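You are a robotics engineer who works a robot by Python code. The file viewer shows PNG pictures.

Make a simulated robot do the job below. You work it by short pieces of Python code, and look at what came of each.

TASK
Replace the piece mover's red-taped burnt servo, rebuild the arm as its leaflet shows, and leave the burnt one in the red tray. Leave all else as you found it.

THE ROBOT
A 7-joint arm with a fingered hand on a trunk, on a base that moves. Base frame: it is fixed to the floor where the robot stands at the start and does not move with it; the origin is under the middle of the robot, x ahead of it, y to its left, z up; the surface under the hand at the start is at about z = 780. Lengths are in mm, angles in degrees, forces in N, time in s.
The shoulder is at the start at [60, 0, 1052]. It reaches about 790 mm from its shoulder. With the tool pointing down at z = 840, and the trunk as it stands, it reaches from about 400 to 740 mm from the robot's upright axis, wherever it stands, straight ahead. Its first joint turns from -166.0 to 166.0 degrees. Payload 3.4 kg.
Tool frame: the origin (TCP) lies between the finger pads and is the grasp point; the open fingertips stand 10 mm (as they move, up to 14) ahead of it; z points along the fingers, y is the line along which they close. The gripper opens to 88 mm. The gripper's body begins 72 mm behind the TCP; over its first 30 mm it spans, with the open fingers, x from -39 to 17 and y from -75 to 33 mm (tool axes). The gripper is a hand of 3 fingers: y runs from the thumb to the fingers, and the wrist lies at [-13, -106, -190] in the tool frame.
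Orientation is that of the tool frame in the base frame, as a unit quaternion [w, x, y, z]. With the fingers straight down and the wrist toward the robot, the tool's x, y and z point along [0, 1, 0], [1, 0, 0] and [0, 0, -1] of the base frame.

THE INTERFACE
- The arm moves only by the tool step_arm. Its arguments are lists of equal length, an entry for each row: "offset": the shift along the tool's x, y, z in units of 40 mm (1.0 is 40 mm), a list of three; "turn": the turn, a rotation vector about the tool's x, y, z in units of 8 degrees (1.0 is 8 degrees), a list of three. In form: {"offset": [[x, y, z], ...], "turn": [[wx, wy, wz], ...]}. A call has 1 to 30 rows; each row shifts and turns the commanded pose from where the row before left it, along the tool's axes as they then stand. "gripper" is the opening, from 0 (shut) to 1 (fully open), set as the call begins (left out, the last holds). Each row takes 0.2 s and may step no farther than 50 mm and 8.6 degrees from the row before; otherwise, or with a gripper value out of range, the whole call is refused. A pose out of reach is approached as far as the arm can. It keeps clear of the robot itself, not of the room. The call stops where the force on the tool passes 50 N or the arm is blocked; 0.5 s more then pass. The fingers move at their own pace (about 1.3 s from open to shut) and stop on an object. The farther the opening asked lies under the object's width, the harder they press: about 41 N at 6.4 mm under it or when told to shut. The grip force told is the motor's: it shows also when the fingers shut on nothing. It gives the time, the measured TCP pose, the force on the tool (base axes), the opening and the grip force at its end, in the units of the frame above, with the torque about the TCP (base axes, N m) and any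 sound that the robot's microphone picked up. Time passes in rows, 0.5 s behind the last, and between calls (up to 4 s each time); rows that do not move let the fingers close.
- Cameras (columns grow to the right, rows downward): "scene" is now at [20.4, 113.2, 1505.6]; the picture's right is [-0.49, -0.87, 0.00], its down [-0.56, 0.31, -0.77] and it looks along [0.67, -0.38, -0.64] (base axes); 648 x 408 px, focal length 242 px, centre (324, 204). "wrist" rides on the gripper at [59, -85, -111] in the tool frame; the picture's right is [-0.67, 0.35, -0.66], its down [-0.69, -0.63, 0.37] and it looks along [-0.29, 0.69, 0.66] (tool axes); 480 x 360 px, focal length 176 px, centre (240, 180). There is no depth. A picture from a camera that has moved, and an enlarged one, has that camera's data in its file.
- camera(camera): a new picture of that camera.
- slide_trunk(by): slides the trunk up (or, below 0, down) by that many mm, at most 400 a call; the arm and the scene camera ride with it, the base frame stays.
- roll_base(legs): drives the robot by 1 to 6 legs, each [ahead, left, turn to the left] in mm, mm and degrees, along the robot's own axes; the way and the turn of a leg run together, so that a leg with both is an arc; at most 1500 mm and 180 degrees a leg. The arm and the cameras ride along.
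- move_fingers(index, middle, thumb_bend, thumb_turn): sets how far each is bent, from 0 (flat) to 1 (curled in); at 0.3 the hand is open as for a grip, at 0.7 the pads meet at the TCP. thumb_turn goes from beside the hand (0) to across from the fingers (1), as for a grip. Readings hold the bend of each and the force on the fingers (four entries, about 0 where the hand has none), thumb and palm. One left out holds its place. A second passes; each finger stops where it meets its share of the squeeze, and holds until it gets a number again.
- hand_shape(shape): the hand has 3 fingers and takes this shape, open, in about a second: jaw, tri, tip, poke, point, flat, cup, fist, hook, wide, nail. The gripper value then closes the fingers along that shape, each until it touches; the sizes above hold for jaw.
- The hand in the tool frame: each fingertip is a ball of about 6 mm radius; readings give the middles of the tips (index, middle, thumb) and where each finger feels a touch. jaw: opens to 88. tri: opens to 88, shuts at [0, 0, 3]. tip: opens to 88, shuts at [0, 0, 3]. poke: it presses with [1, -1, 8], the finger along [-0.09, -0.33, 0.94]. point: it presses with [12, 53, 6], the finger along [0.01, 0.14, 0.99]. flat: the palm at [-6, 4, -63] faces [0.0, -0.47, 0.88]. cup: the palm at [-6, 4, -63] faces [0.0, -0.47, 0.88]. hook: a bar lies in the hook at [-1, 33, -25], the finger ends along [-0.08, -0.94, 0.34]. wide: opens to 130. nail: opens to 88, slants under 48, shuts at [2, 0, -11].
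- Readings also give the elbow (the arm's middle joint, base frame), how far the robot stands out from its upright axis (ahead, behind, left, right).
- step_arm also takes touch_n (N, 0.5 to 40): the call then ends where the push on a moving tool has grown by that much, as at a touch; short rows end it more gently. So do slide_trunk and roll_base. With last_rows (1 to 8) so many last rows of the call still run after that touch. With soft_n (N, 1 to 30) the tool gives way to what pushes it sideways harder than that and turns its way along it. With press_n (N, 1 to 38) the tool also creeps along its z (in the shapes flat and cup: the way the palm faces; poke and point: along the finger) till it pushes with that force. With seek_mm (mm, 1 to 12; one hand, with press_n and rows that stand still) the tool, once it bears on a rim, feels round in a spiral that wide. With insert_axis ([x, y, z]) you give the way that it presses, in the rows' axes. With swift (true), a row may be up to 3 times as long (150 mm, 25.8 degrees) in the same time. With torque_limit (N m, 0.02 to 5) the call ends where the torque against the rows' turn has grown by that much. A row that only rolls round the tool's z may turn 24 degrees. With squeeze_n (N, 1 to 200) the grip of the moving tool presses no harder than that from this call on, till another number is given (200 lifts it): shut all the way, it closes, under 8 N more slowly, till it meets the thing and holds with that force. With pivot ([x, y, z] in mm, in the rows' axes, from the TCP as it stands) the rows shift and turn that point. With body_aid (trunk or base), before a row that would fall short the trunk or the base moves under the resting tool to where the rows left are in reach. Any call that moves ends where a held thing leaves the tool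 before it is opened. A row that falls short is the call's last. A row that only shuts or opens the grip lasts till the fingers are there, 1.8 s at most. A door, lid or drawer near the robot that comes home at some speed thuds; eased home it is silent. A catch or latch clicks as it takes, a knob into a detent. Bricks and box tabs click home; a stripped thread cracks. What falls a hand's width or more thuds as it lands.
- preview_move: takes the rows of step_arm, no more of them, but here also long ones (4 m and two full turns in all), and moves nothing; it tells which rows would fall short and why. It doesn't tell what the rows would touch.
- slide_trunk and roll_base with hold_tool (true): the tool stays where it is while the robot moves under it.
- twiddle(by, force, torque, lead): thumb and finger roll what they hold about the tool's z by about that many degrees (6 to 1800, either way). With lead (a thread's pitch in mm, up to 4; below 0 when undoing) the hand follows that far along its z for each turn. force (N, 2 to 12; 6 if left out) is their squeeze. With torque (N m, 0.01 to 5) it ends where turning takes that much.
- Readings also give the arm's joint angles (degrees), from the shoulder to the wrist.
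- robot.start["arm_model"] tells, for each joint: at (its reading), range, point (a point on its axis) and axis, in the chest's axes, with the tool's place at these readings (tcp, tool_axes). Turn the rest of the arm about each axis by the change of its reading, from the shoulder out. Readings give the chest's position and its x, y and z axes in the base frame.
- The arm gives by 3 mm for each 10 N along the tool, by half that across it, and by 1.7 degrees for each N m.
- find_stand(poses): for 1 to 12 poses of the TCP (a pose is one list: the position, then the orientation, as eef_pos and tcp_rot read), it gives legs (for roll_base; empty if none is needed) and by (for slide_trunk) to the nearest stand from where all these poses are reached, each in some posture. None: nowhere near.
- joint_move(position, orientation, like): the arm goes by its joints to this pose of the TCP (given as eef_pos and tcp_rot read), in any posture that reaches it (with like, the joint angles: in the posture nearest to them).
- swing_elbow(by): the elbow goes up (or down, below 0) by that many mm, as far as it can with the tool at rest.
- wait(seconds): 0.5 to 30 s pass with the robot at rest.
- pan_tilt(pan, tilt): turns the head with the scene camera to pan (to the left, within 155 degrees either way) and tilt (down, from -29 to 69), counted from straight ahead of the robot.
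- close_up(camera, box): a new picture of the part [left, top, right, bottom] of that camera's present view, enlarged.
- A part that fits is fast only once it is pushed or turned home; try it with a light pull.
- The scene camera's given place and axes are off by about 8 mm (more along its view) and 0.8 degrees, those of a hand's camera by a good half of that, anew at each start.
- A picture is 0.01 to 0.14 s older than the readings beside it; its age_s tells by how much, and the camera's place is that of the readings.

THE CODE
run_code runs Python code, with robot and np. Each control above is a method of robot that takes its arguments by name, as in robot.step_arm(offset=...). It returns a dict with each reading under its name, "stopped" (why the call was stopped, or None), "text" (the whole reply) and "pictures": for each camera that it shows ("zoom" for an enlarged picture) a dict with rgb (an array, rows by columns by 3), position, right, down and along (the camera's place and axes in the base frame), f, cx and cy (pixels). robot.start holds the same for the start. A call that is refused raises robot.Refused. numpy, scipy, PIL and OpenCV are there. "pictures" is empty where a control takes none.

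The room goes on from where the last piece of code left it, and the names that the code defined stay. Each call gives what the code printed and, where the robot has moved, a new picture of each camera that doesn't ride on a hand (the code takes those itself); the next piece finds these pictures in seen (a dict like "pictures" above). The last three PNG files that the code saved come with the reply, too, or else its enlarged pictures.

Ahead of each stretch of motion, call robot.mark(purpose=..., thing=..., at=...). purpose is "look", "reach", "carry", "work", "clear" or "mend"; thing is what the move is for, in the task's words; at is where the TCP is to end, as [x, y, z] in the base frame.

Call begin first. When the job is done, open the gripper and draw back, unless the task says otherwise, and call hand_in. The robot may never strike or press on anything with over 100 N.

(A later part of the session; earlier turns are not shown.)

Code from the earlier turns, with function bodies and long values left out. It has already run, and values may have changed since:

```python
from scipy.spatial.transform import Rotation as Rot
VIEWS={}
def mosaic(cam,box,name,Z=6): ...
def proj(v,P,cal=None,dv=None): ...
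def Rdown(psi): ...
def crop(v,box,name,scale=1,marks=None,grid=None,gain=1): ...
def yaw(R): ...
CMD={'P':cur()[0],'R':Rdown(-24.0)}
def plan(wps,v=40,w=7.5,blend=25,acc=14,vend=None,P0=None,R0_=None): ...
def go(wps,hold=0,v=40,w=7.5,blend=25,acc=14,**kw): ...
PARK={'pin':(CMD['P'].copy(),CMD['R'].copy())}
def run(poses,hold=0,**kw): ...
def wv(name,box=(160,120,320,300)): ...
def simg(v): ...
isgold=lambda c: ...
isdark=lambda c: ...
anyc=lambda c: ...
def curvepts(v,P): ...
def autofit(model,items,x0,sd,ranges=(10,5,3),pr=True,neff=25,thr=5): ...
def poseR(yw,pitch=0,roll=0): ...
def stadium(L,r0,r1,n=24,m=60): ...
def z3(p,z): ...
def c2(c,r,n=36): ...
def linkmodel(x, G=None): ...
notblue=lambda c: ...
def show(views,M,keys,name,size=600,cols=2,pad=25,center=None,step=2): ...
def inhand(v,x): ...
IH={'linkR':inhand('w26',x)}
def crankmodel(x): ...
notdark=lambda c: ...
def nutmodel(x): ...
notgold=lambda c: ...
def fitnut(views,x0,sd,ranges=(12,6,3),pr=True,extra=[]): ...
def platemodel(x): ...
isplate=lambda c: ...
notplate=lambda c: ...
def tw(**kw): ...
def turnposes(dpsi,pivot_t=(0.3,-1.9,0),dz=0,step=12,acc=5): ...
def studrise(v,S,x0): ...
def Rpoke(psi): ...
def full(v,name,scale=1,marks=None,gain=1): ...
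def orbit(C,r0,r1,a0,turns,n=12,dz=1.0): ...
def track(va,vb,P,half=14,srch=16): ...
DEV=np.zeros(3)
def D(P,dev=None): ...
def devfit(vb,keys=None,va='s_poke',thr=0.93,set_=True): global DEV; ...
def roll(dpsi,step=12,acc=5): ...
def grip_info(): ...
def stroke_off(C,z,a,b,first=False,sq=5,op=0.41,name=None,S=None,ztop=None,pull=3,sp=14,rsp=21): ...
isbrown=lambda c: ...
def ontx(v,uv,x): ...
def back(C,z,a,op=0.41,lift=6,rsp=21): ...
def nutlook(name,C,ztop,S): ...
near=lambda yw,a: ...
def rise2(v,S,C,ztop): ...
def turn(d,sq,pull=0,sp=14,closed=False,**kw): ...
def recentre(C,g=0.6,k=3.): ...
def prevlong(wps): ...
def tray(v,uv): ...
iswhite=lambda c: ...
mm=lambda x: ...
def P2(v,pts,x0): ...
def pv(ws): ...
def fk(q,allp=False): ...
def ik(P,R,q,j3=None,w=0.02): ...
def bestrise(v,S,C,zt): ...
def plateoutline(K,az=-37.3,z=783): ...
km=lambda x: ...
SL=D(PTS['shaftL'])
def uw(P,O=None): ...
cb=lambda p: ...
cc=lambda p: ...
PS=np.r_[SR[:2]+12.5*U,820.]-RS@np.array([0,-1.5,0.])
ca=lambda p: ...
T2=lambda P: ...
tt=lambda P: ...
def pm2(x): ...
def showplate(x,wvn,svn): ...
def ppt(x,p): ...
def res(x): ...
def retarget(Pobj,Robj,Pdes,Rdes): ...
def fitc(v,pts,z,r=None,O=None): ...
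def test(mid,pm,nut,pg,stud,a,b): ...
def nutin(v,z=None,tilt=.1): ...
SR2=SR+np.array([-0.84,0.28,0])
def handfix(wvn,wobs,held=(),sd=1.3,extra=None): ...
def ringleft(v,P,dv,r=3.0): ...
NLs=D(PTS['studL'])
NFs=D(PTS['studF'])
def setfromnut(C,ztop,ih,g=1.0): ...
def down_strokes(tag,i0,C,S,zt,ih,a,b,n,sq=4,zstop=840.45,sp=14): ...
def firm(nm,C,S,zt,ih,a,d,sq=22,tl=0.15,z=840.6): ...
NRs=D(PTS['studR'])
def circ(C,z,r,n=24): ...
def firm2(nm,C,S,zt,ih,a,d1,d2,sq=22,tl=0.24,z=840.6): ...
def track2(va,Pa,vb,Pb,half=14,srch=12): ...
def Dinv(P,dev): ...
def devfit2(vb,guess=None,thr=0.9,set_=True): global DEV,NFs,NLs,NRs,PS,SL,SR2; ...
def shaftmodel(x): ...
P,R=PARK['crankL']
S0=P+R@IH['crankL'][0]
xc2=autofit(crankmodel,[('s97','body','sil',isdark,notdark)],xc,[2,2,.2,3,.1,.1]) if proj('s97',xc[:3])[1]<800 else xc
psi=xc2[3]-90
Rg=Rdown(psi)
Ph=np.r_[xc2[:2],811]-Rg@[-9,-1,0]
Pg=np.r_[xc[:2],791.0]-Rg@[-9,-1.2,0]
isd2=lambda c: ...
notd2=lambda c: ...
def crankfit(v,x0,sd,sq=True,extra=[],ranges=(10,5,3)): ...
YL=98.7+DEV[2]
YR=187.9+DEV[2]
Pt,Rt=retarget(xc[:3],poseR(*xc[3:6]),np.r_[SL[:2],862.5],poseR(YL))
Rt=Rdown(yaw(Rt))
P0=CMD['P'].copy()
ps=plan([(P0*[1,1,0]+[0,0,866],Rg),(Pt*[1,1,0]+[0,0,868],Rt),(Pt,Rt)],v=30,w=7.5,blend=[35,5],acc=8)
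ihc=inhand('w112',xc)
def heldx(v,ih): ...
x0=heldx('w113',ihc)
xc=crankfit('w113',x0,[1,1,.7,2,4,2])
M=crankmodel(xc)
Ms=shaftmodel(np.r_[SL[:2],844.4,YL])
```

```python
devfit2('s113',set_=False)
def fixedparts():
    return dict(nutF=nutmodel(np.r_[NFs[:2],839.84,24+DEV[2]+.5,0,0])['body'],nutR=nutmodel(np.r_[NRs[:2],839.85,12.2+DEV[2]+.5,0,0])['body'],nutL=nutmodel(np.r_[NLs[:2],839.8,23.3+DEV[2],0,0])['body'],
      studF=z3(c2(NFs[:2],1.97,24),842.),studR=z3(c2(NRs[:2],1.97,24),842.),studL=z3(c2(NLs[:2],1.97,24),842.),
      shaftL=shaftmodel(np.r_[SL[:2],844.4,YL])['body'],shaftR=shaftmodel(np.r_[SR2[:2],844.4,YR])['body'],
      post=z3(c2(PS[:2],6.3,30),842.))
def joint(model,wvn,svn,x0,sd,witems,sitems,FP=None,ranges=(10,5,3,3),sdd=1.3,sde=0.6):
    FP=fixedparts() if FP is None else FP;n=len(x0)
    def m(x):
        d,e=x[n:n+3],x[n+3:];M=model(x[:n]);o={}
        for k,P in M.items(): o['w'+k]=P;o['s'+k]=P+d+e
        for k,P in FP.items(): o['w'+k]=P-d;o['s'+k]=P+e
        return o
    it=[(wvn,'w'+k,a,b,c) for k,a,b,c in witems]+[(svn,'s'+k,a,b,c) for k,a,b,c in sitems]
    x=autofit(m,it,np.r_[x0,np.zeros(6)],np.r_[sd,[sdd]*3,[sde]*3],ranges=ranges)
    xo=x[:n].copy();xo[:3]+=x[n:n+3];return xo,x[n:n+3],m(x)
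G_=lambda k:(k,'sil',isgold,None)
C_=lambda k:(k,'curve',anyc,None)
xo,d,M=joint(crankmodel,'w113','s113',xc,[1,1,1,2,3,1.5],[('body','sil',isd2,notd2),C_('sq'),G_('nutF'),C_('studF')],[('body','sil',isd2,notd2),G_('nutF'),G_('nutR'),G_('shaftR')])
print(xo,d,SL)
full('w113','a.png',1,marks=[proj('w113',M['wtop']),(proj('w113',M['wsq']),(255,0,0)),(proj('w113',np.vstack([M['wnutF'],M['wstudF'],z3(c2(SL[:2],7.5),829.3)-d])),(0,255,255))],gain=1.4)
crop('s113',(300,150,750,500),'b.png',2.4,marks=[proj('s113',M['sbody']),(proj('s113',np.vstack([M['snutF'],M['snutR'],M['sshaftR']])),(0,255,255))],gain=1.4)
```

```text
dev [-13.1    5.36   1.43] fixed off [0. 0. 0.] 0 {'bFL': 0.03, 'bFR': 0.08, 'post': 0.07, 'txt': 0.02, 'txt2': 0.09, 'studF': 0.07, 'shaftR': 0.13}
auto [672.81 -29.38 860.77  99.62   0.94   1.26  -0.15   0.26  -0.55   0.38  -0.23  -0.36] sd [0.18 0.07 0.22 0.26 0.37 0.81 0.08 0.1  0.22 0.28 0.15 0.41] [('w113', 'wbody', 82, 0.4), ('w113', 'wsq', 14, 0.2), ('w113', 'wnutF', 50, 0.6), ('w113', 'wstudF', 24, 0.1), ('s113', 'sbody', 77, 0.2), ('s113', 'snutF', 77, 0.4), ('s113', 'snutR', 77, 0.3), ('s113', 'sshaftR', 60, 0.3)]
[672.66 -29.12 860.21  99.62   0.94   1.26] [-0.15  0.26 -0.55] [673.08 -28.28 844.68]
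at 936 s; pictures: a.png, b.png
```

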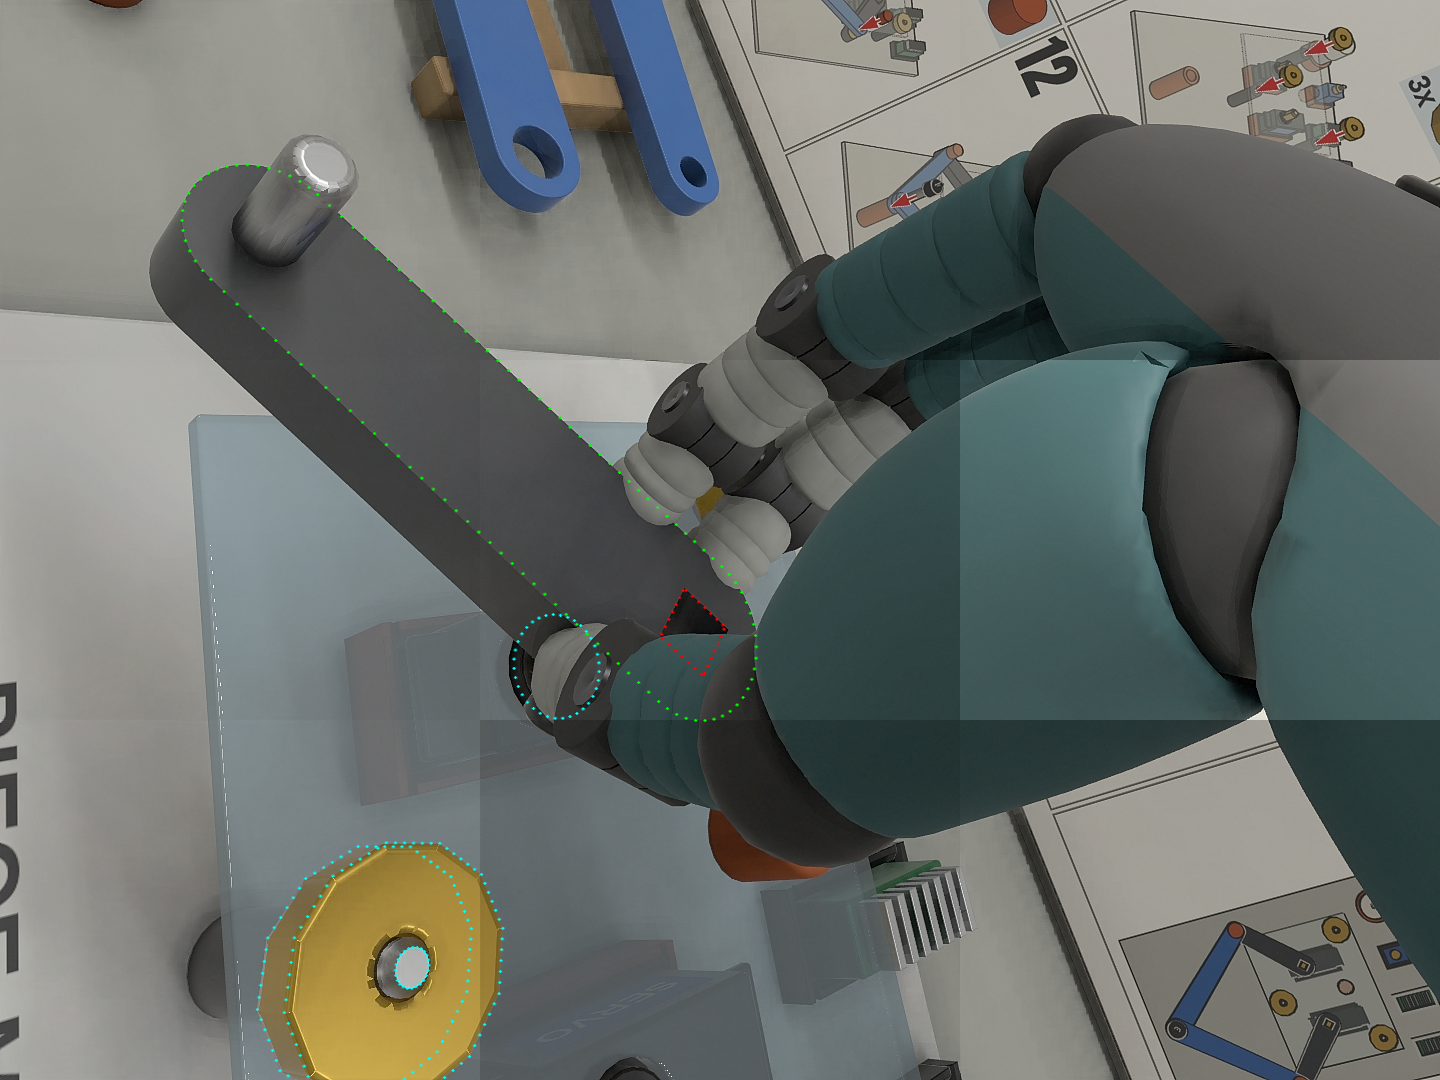

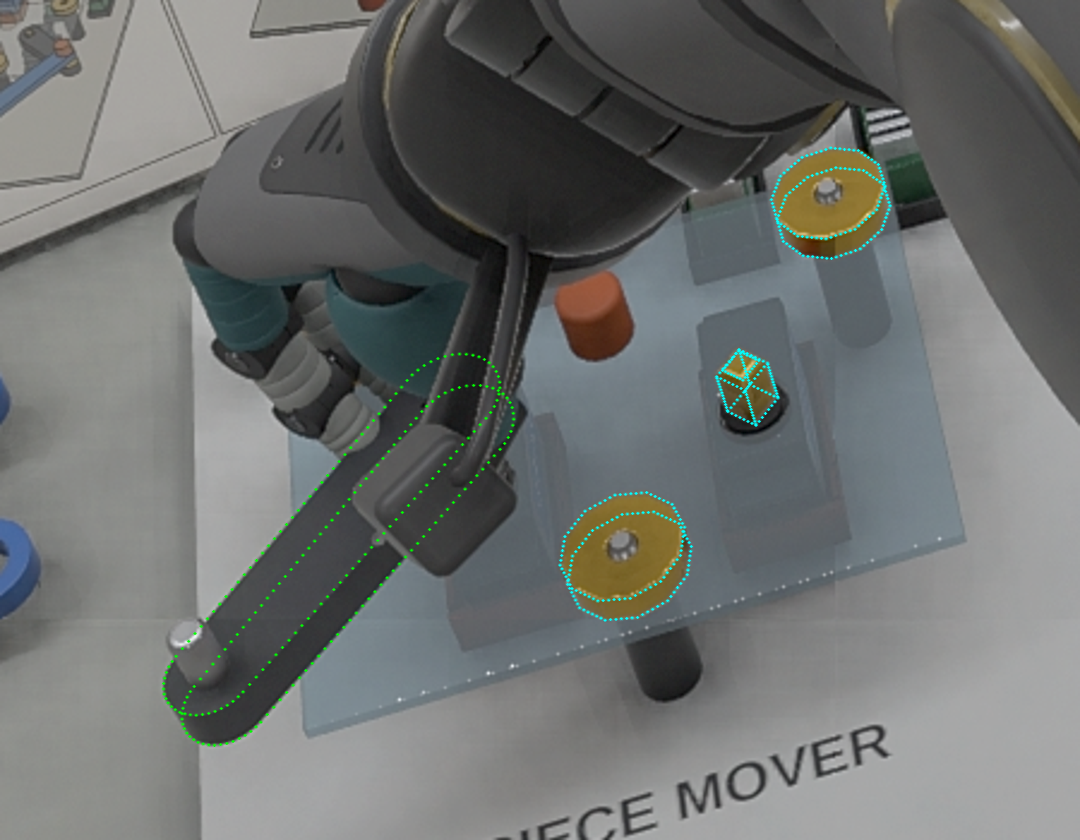

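```python
CMD['P']=CMD['P']+d;CMD['var']=0.15**2
Pt,Rt=retarget(xo[:3],poseR(*xo[3:6]),np.r_[SL[:2]+[.15,-.05],841.3],poseR(YL,0.2,0.5));print(Pt,yaw(Rt))
def slide_rows(Pt,Rt,fs,k=5):
    P0,R0=CMD['P'].copy(),CMD['R'];dl=Pt-P0;rv=Rot.from_matrix(R0.T@Rt).as_rotvec()
    return [(P0+dl*[min(1,f*k),min(1,f*k),f],R0@Rot.from_rotvec(rv*min(1,f*k)).as_matrix()) for f in fs]
ps=slide_rows(Pt,Rt,(.06,.14,.23,.32,.42,.54,.66,.78,.9,1),k=7)
r=run(ps,hold=1,touch_n=4);grip_info()
ihc=inhand('w113',np.r_[xo[:3]-d,xo[3:]])
wv('w114',box=(120,120,360,300));x0=heldx('w114',ihc);xc=crankfit('w114',x0,[1,1,.7,2,4,2]);print(x0,inhand('w114',xc))
M=crankmodel(xc);crop('w114',(100,100,1000,1080),'a.png',1,marks=[proj('w114',M['top']),(proj('w114',M['sq']),(255,0,0))],gain=1.4)
```

```text
[672.75 -19.35 842.32] 11.487952440509385
t 938.7 stop: None | P [673.8 -18.9 843.7] est [672.84 -19.32 842.43] yaw 11.60 tilt [0.65 0.8 ] err [1.05 0.45 1.38] F [-0.9  1.  -1.5] T [0.01, 0.02, -0.01] w 12.6 ff 12.4
  >> ['touch: [[6.3, 7.8, 2.9], [-9.3, 6.7, 2.7], [-0.4, -11.0, 3.4]]']
   tips [5.3, 10.6, 3.4] [-0.3, -15.2, 2.8] touch [[6.3, 7.8, 2.9], [-9.3, 6.7, 2.7], [-0.4, -11.0, 3.4]] ff 6.9 0.0 J [-3.7, 30.9, 6.0, 109.4, 67.9, 14.9, -90.3] 
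auto [672.78 -28.52 842.14  99.89   0.93   0.84] sd [0.27 0.11 0.32 0.36 0.5  0.96] [('w114', 'body', 80, 0.3), ('w114', 'sq', 16, 0.4)]
[673.31 -28.26 841.46 100.1    0.52   0.38] (array([-9.05, -1.9 ,  0.17]), array([[ 1.  ,  0.03,  0.03],
       [ 0.03, -1.  ,  0.03],
       [ 0.03, -0.03, -1.  ]]))
at 939 s; pictures: scene, a.png
```

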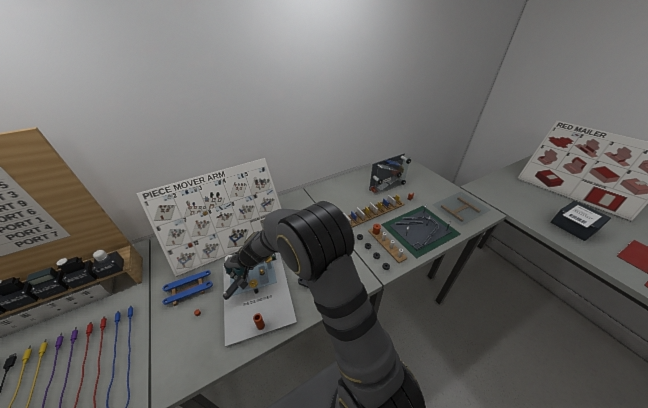

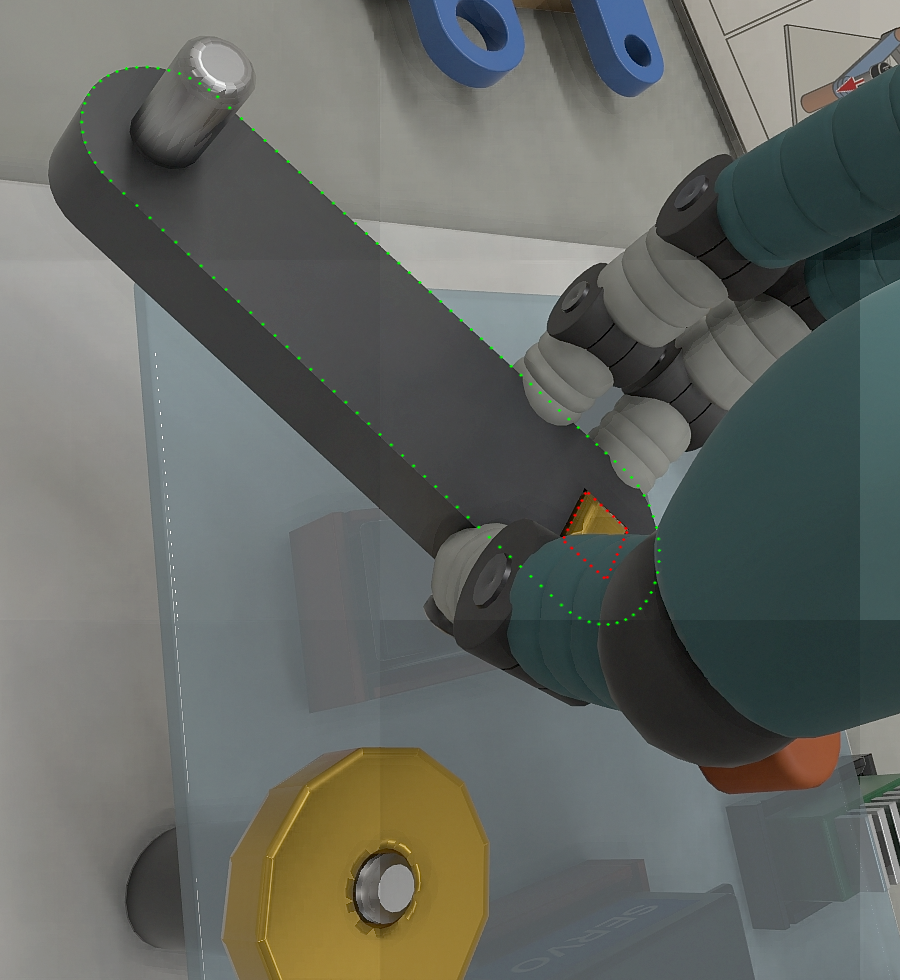

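```python
P0,R0=CMD['P'].copy(),CMD['R']
r=run([(P0-[0,0,z],R0) for z in (.6,1.2,1.8,2.3)],hold=1,touch_n=4);grip_info()
wv('w115',box=(120,120,360,300));x0=heldx('w115',ihc);xc=crankfit('w115',x0,[1,1,.7,2,4,2]);print(x0,inhand('w115',xc))
M=crankmodel(xc);crop('w115',(500,450,850,750),'a.png',3,gain=1.4)
```

```text
t 939.9 stop: None | P [672.8 -19.1 841.5] est [672.84 -19.28 840.13] yaw 11.60 tilt [0.65 0.8 ] err [-0.04  0.18  1.37] F [ 0.  -0.5  3.2] T [-0.01, 0.01, -0.02] w 12.6 ff 11.7
  >> ['touch: [[6.2, 7.1, 2.4], [-8.5, 7.1, 2.9], [-0.1, -10.8, 2.5]]']
   tips [5.3, 10.6, 3.4] [-0.3, -15.2, 2.8] touch [[6.2, 7.1, 2.4], [-8.5, 7.1, 2.9], [-0.1, -10.8, 2.5]] ff 7.2 0.1 J [-3.3, 31.1, 6.5, 109.5, 68.5, 14.6, -91.0] 
auto [673.01 -29.09 841.51 100.43  -0.85   1.45] sd [0.27 0.14 0.32 0.39 0.59 1.07] [('w115', 'body', 81, 0.3), ('w115', 'sq', 13, 0.8)]
[673.63 -28.19 840.55 100.08   0.57   0.35] (array([-9.66, -2.11, -0.12]), array([[ 1.  ,  0.02, -0.  ],
       [ 0.02, -1.  ,  0.04],
       [-0.  , -0.04, -1.  ]]))
at 940 s; pictures: scene, a.png
```

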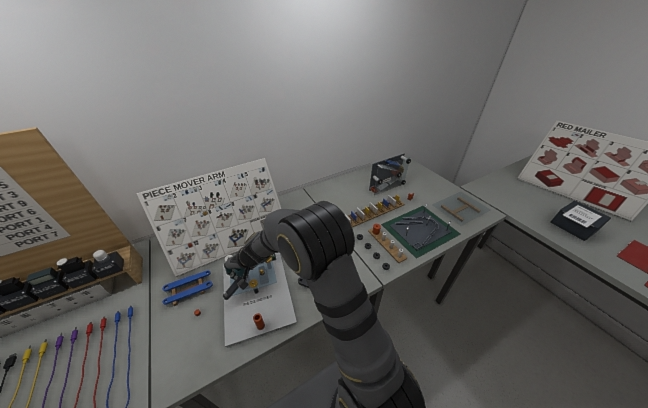

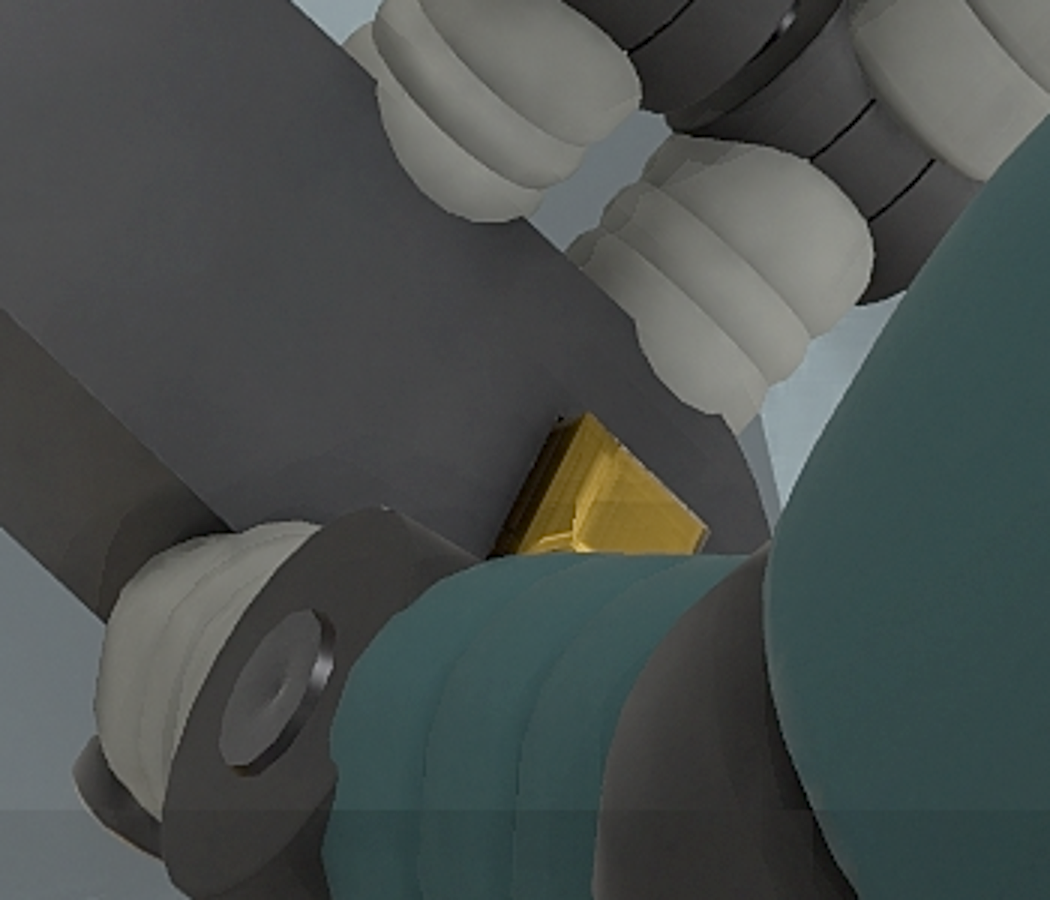

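```python
P,R=PARK['crankR'];S0=P+R@IH['crankR'][0];print(S0)
xr=crankfit('s110',np.r_[S0[:2],791.8,190,0,0],[2,2,.2,3,.1,.1],sq=False)
Rg=Rdown(xr[3]-270)
Ph=np.r_[xr[:2],813]-Rg@[16,-1,0];P0=CMD['P'].copy()
ps=plan([(P0+[0,0,38],Rdown(8)),(Ph*[1,1,0]+[0,0,876],Rg),(Ph,Rg)],v=38,w=7.5,blend=[16,35],acc=10)
print(len(ps),pv(ps),Ph,yaw(Rg));assert 'every' in pv(ps)
robot.mark(purpose='clear',thing='left crank',at=(P0+[0,0,30]).tolist())
r=run([(P0+[0,0,.6],CMD['R'])],gripper=0.36,hold=0)
robot.mark(purpose='reach',thing='right crank',at=(Ph-[0,0,22]).tolist())
r=run(ps,hold=1,gripper=0.40);grip_info()
wv('w116');xr=crankfit('w116',xr,[2,2,.2,3,.1,.1])
M=crankmodel(xr);full('w116','a.png',1,marks=[proj('w116',M['top']),(proj('w116',M['sq']),(255,0,0))],gain=1.3)
mosaic('scene',[160,220,376,356],'s116');full('s116','b.png')
```

```text
[ 537.91 -149.16  791.23]
auto [ 537.82 -147.28  791.79  191.57   -0.     -0.  ] sd [0.18 0.16 0.2  0.25 0.1  0.1 ] [('s110', 'body', 51, 0.1)]
18 every row is in reach [ 522.35 -151.47  813.  ] -78.42645336356647
t 941.3 stop: None | P [673.3 -19.7 841.1] est [672.88 -19.31 840.76] yaw 11.60 tilt [0.65 0.8 ] err [ 0.46 -0.42  0.37] F [-0.5 -0.4 -0.1] T [0.02, 0.02, -0.02] w 29.3 ff 0.2
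t 945.7 stop: None | P [ 522.8 -150.9  813. ] est [ 522.65 -151.09  813.  ] yaw -78.18 tilt [0.46 0.05] err [0.45 0.57 0.  ] F [ 0.1 -0.1 -0.2] T [-0.03, 0.0, 0.01] w 33.1 ff 0.3
   tips [5.1, 22.9, 2.7] [-0.8, -24.2, 2.7] touch None ff 0.0 0.0 J [-69.7, 59.1, -68.1, 129.1, 67.1, 18.5, 13.1] 
auto [ 538.89 -146.57  791.85  191.49    0.      0.  ] sd [0.06 0.14 0.19 0.19 0.1  0.1 ] [('w116', 'body', 14, 0.2), ('w116', 'sq', 25, 2.0)]
at 946 s; pictures: scene, a.png, b.png
```

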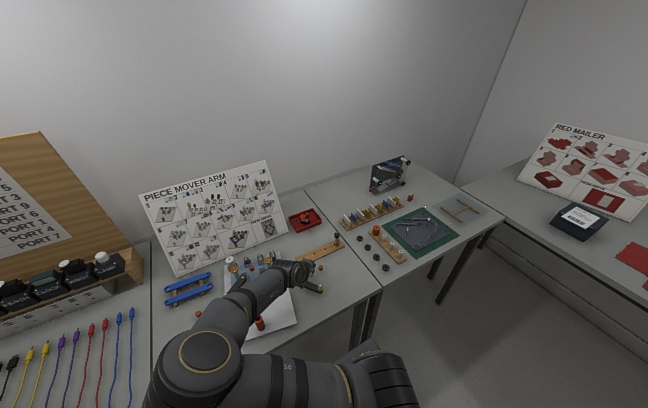

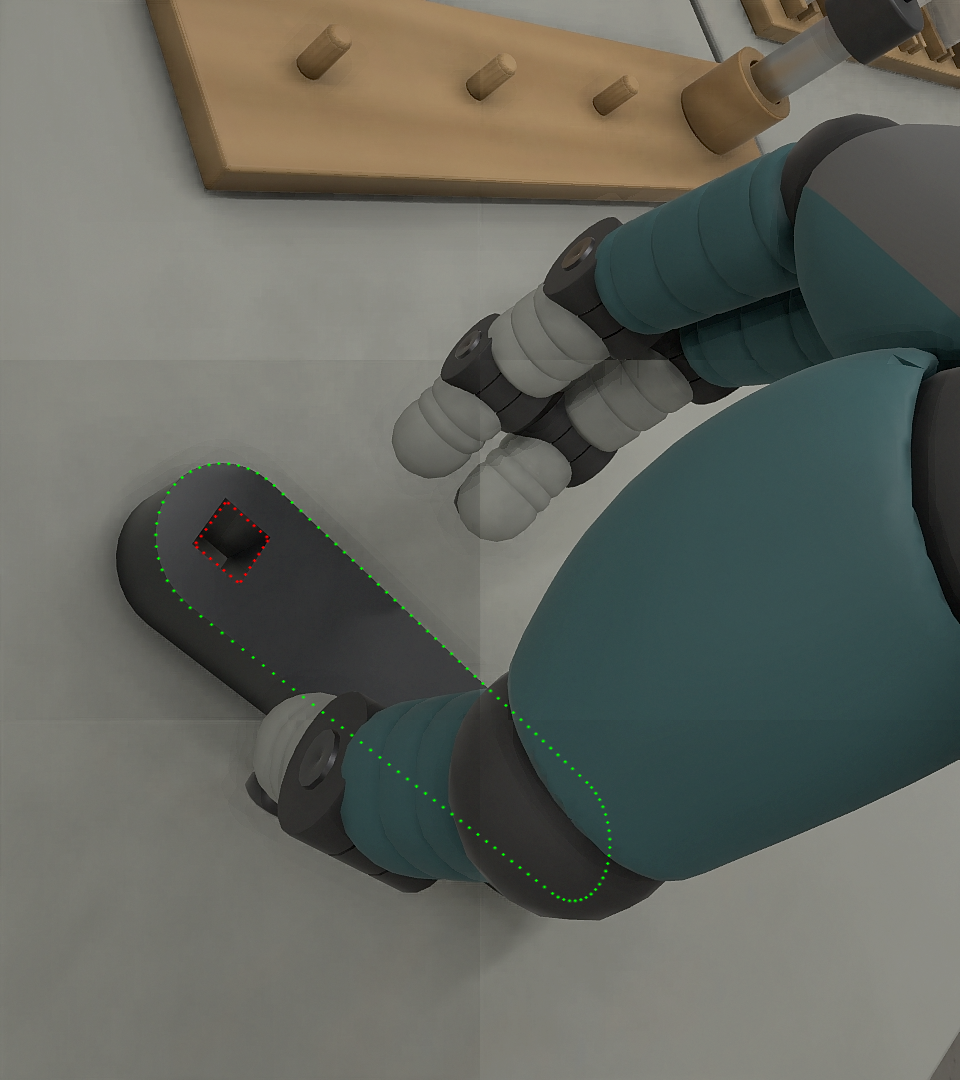

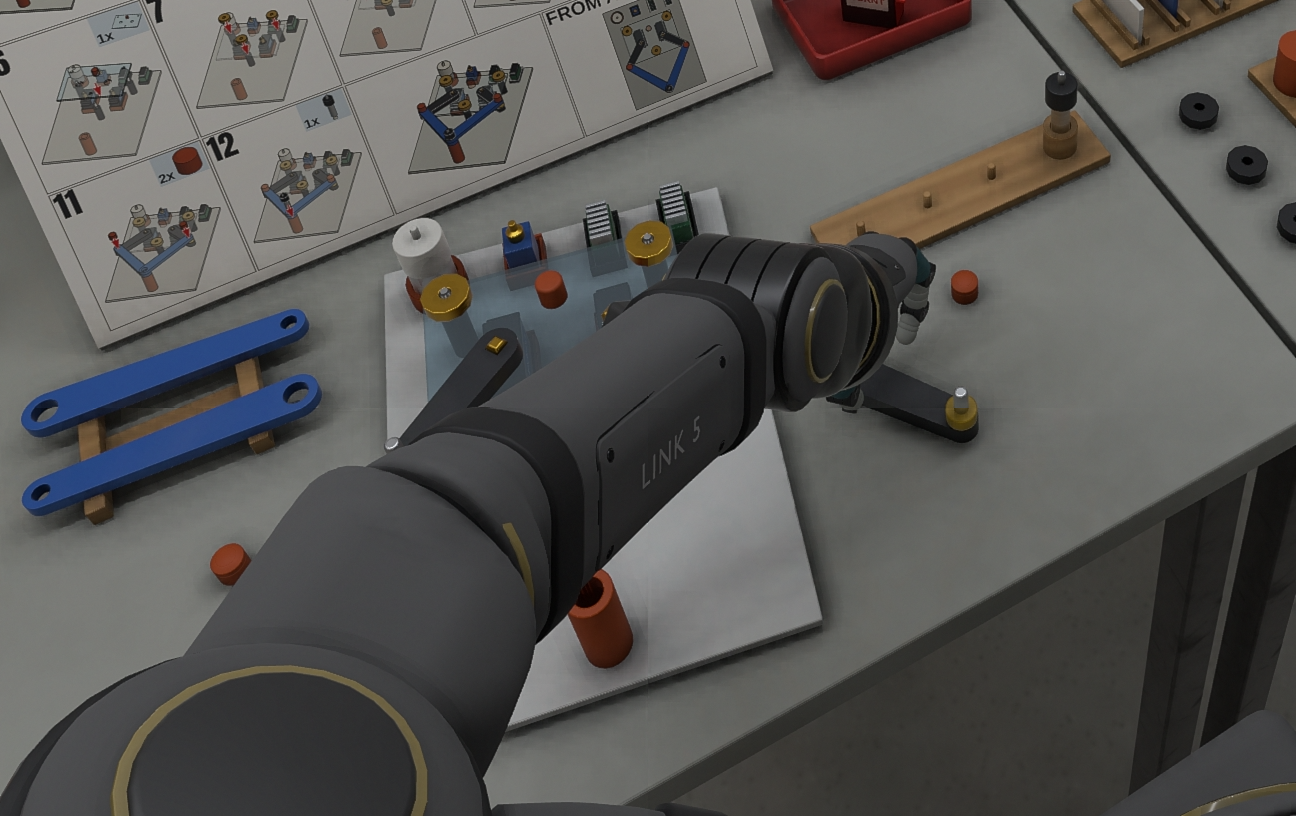

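```python
Pg=np.r_[xr[:2],791.0]-Rg@[16,-1.2,0]
r=go([(Pg,Rg)],v=9,acc=5,touch_n=3)
r=run([],hold=2,gripper=0,squeeze_n=12);grip_info()
wv('w117');xr=crankfit('w117',xr,[2,2,.2,3,.1,.1]);ihr=inhand('w117',xr);print(ihr)
M=crankmodel(xr);crop('w117',(100,250,700,850),'a.png',1.6,marks=[proj('w117',M['top']),(proj('w117',M['sq']),(255,0,0))],gain=1.3)
```

```text
t 947.1 stop: None | P [ 523.8 -151.3  790.8] est [ 523.56 -151.06  790.94] yaw -78.75 tilt [0.18 0.48] err [ 0.34 -0.35 -0.2 ] F [ 0.3  0.3 -0.1] T [0.0, 0.01, 0.01] w 33.1 ff 0.0
t 948.7 stop: None | P [ 523.9 -151.3  790.8] est [ 523.64 -151.11  790.91] yaw -78.75 tilt [0.07 0.47] err [ 0.34 -0.24 -0.14] F [0.23 0.07 0.01] T [-0.02, 0.02, 0.02] w 12.1 ff 12.2
  >> ['touch: [[5.0, 8.3, 3.1], [-9.7, 8.4, 4.7], [-0.3, -9.3, 2.6]]']
   tips [5.0, 11.8, 3.7] [-0.4, -12.8, 3.6] touch [[5.0, 8.3, 3.1], [-9.7, 8.4, 4.7], [-0.3, -9.3, 2.6]] ff 6.6 0.1 J [-66.4, 60.3, -63.4, 127.5, 69.3, 16.1, 12.9] 
auto [ 538.81 -147.    791.97  190.21   -0.01    0.01] sd [0.05 0.15 0.18 0.14 0.1  0.1 ] [('w117', 'body', 20, 0.7), ('w117', 'sq', 22, 0.9)]
(array([15.67, -0.84, -0.98]), array([[-1.  , -0.02,  0.01],
       [-0.02,  1.  , -0.01],
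       [-0.01, -0.01, -1.  ]]))
at 949 s; pictures: scene, a.png
```

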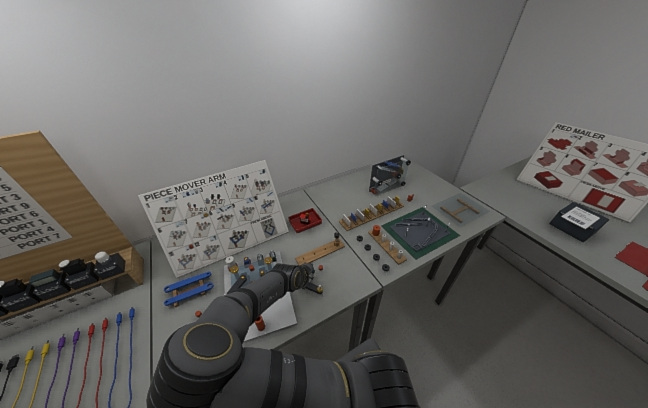

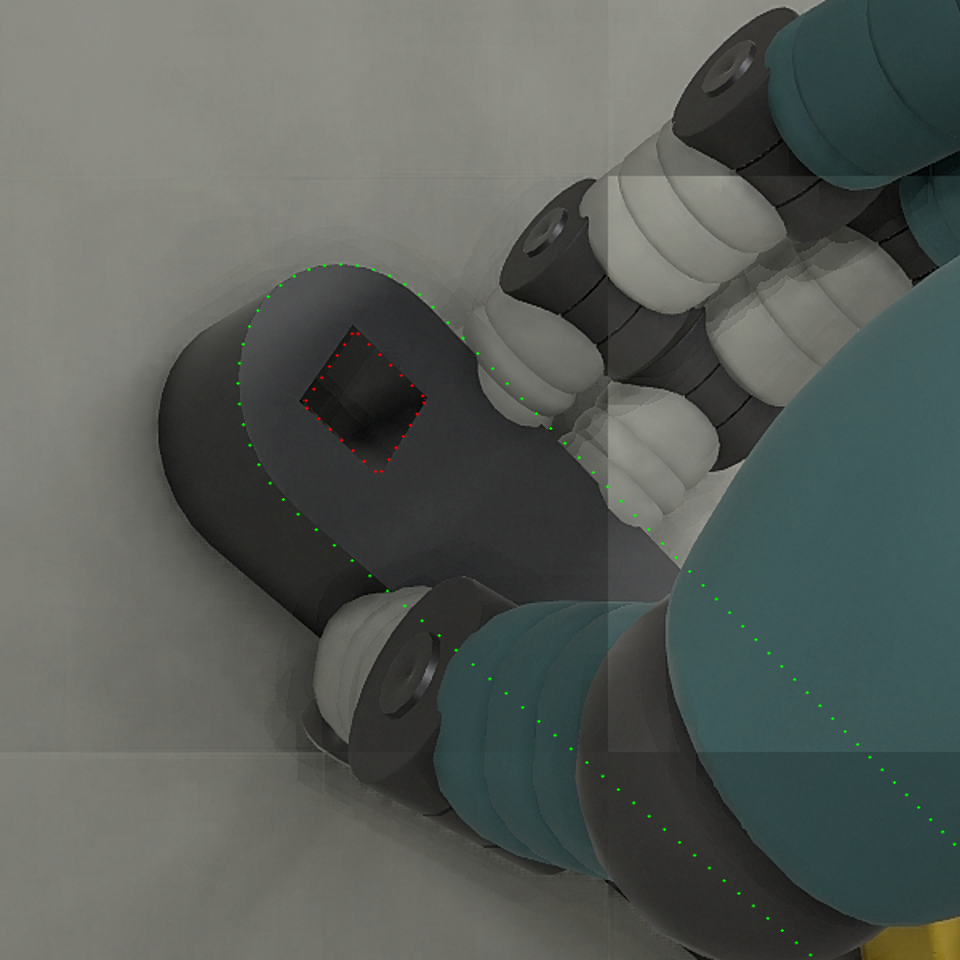

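```python
Pt,Rt=retarget(xr[:3],poseR(*xr[3:6]),np.r_[SR2[:2],864.5],poseR(YR));Rt=Rdown(yaw(Rt));print(Pt,yaw(Rt))
P0=CMD['P'].copy()
ps=plan([(P0*[1,1,0]+[0,0,868],Rg),(Pt*[1,1,0]+[0,0,869],Rt),(Pt,Rt)],v=30,w=7.5,blend=[35,5],acc=8)
print(len(ps),pv(ps));assert 'every' in pv(ps)
robot.mark(purpose='carry',thing='right crank',at=(Pt-[0,0,23]).tolist())
r=run(ps,hold=1);grip_info()
wv('w118',box=(120,120,360,300));x0=heldx('w118',ihr);xc=crankfit('w118',x0,[1,1,.7,2,4,2]);print(x0,inhand('w118',xc))
mosaic('scene',[160,220,376,356],'s118')
M=crankmodel(xc);Ms=shaftmodel(np.r_[SR2[:2],844.4,YR]);full('w118','a.png',1,marks=[proj('w118',M['top']),(proj('w118',M['sq']),(255,0,0)),(proj('w118',Ms['body']),(0,255,255))],gain=1.4)
crop('s118',(400,180,850,530),'b.png',2.4,marks=[proj('s118',M['top']),(proj('s118',M['sq']),(255,0,0)),(proj('s118',Ms['body']),(0,255,255))],gain=1.4)
```

```text
[622.82 -80.94 863.4 ] -79.40197890871617
11 every row is in reach
t 951.4 stop: None | P [622.6 -81.  863.8] est [622.7  -80.97 863.61] yaw -79.22 tilt [-0.11 -0.01] err [-0.22 -0.06  0.4 ] F [-0.2  0.5 -0.5] T [-0.04, -0.03, 0.03] w 10.3 ff 11.7
  >> ['touch: [[5.0, 8.2, 3.3], [-8.8, 8.4, 4.3], [-0.9, -10.1, 2.5]]']
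   tips [5.0, 11.8, 3.7] [-1.1, -13.4, 3.2] touch [[5.0, 8.2, 3.3], [-8.8, 8.4, 4.3], [-0.9, -10.1, 2.5]] ff 6.6 0.0 J [-78.5, 73.1, -80.5, 107.2, 51.6, 45.9, 42.1] 
auto [ 637.19  -77.18  864.94 -169.07    3.91   -0.94] sd [0.06 0.17 0.24 0.15 0.36 0.54] [('w118', 'body', 37, 0.2), ('w118', 'sq', 28, 1.5)]
[ 637.86  -77.33  864.17 -170.31   -0.46    0.53] (array([15.04, -1.11, -1.75]), array([[-1.  ,  0.  , -0.07],
       [ 0.  ,  1.  ,  0.02],
       [ 0.07,  0.02, -1.  ]]))
at 951 s; pictures: scene, a.png, b.png
```

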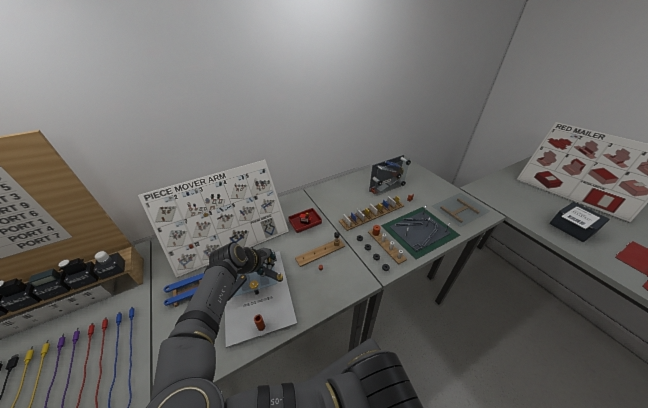

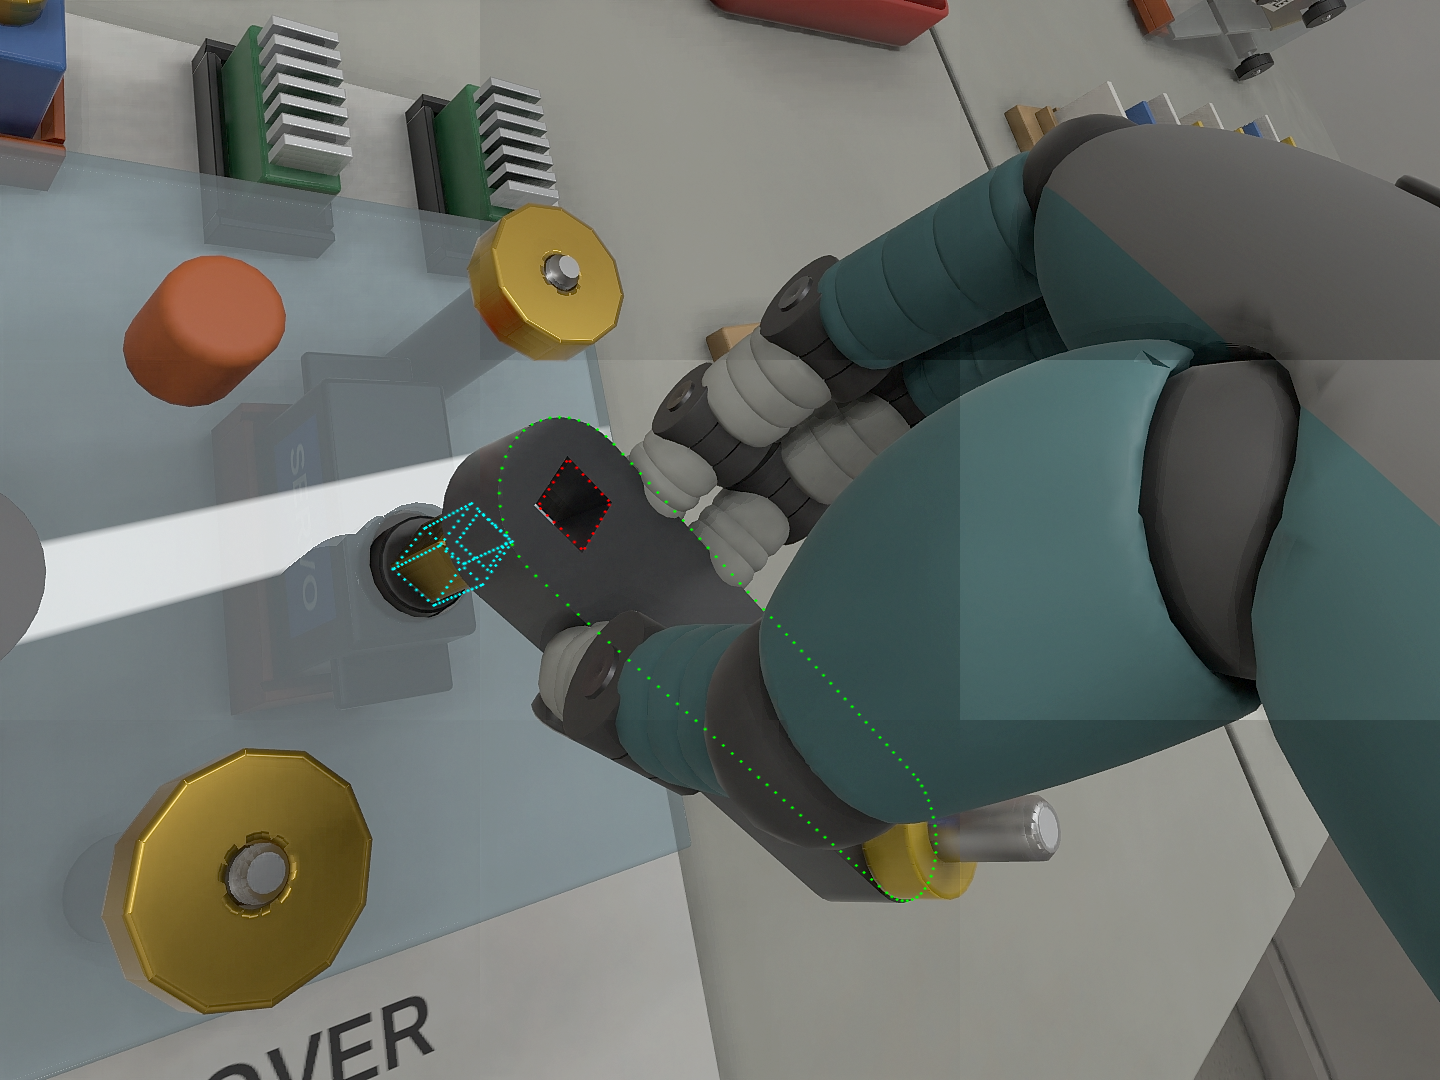

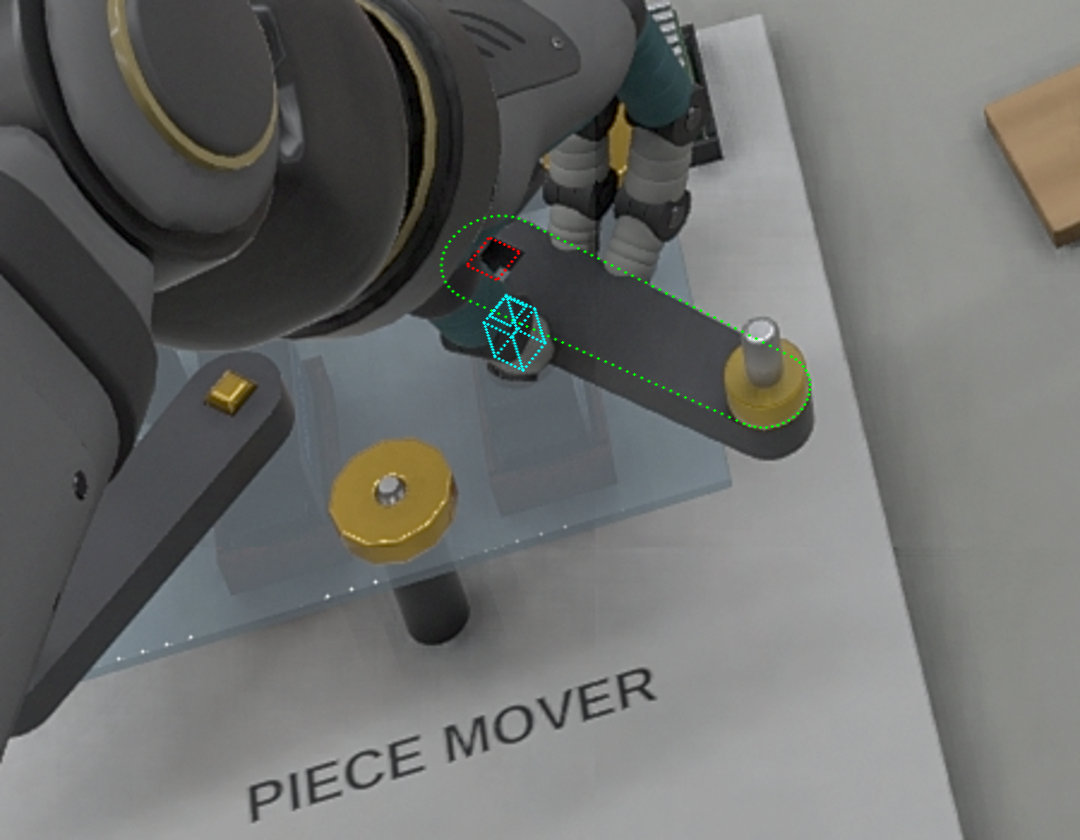

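```python
xo,d,M=joint(crankmodel,'w118','s118',xc,[1,1,1,2,3,1.5],[('body','sil',isd2,notd2),C_('sq'),G_('nutF'),C_('studF'),G_('nutR'),C_('studR'),G_('shaftR')],[('body','sil',isd2,notd2),G_('nutF'),C_('sq')])
print(xo,d,SR2)
crop('w118',(300,380,780,740),'a.png',2.5,marks=[proj('w118',M['wtop']),(proj('w118',M['wsq']),(255,0,0)),(proj('w118',np.vstack([M['wshaftR']])),(0,255,255))],gain=1.4)
crop('s118',(400,180,850,530),'b.png',2.4,marks=[proj('s118',M['sbody']),(proj('s118',np.vstack([M['snutF'],M['ssq'],M['sshaftL']])),(0,255,255))],gain=1.4)
```

```text
auto [ 637.07  -77.46  864.61 -169.94    3.27   -0.84   -0.38   -0.28   -0.44    0.22   -0.21   -0.2 ] sd [0.05 0.12 0.16 0.25 0.45 0.53 0.03 0.03 0.07 0.31 0.17 0.45] [('w118', 'wbody', 52, 0.3), ('w118', 'wsq', 28, 1.4), ('w118', 'wnutF', 50, 0.4), ('w118', 'wstudF', 24, 0.1), ('w118', 'wnutR', 70, 0.4), ('w118', 'wstudR', 24, 0.2), ('w118', 'wshaftR', 28, 1.0), ('s118', 'sbody', 60, 0.1), ('s118', 'snutF', 76, 0.4), ('s118', 'ssq', 22, 0.3)]
[ 636.69  -77.74  864.17 -169.94    3.27   -0.84] [-0.38 -0.28 -0.44] [638.07 -77.28 843.82]
at 951 s; pictures: a.png, b.png
```

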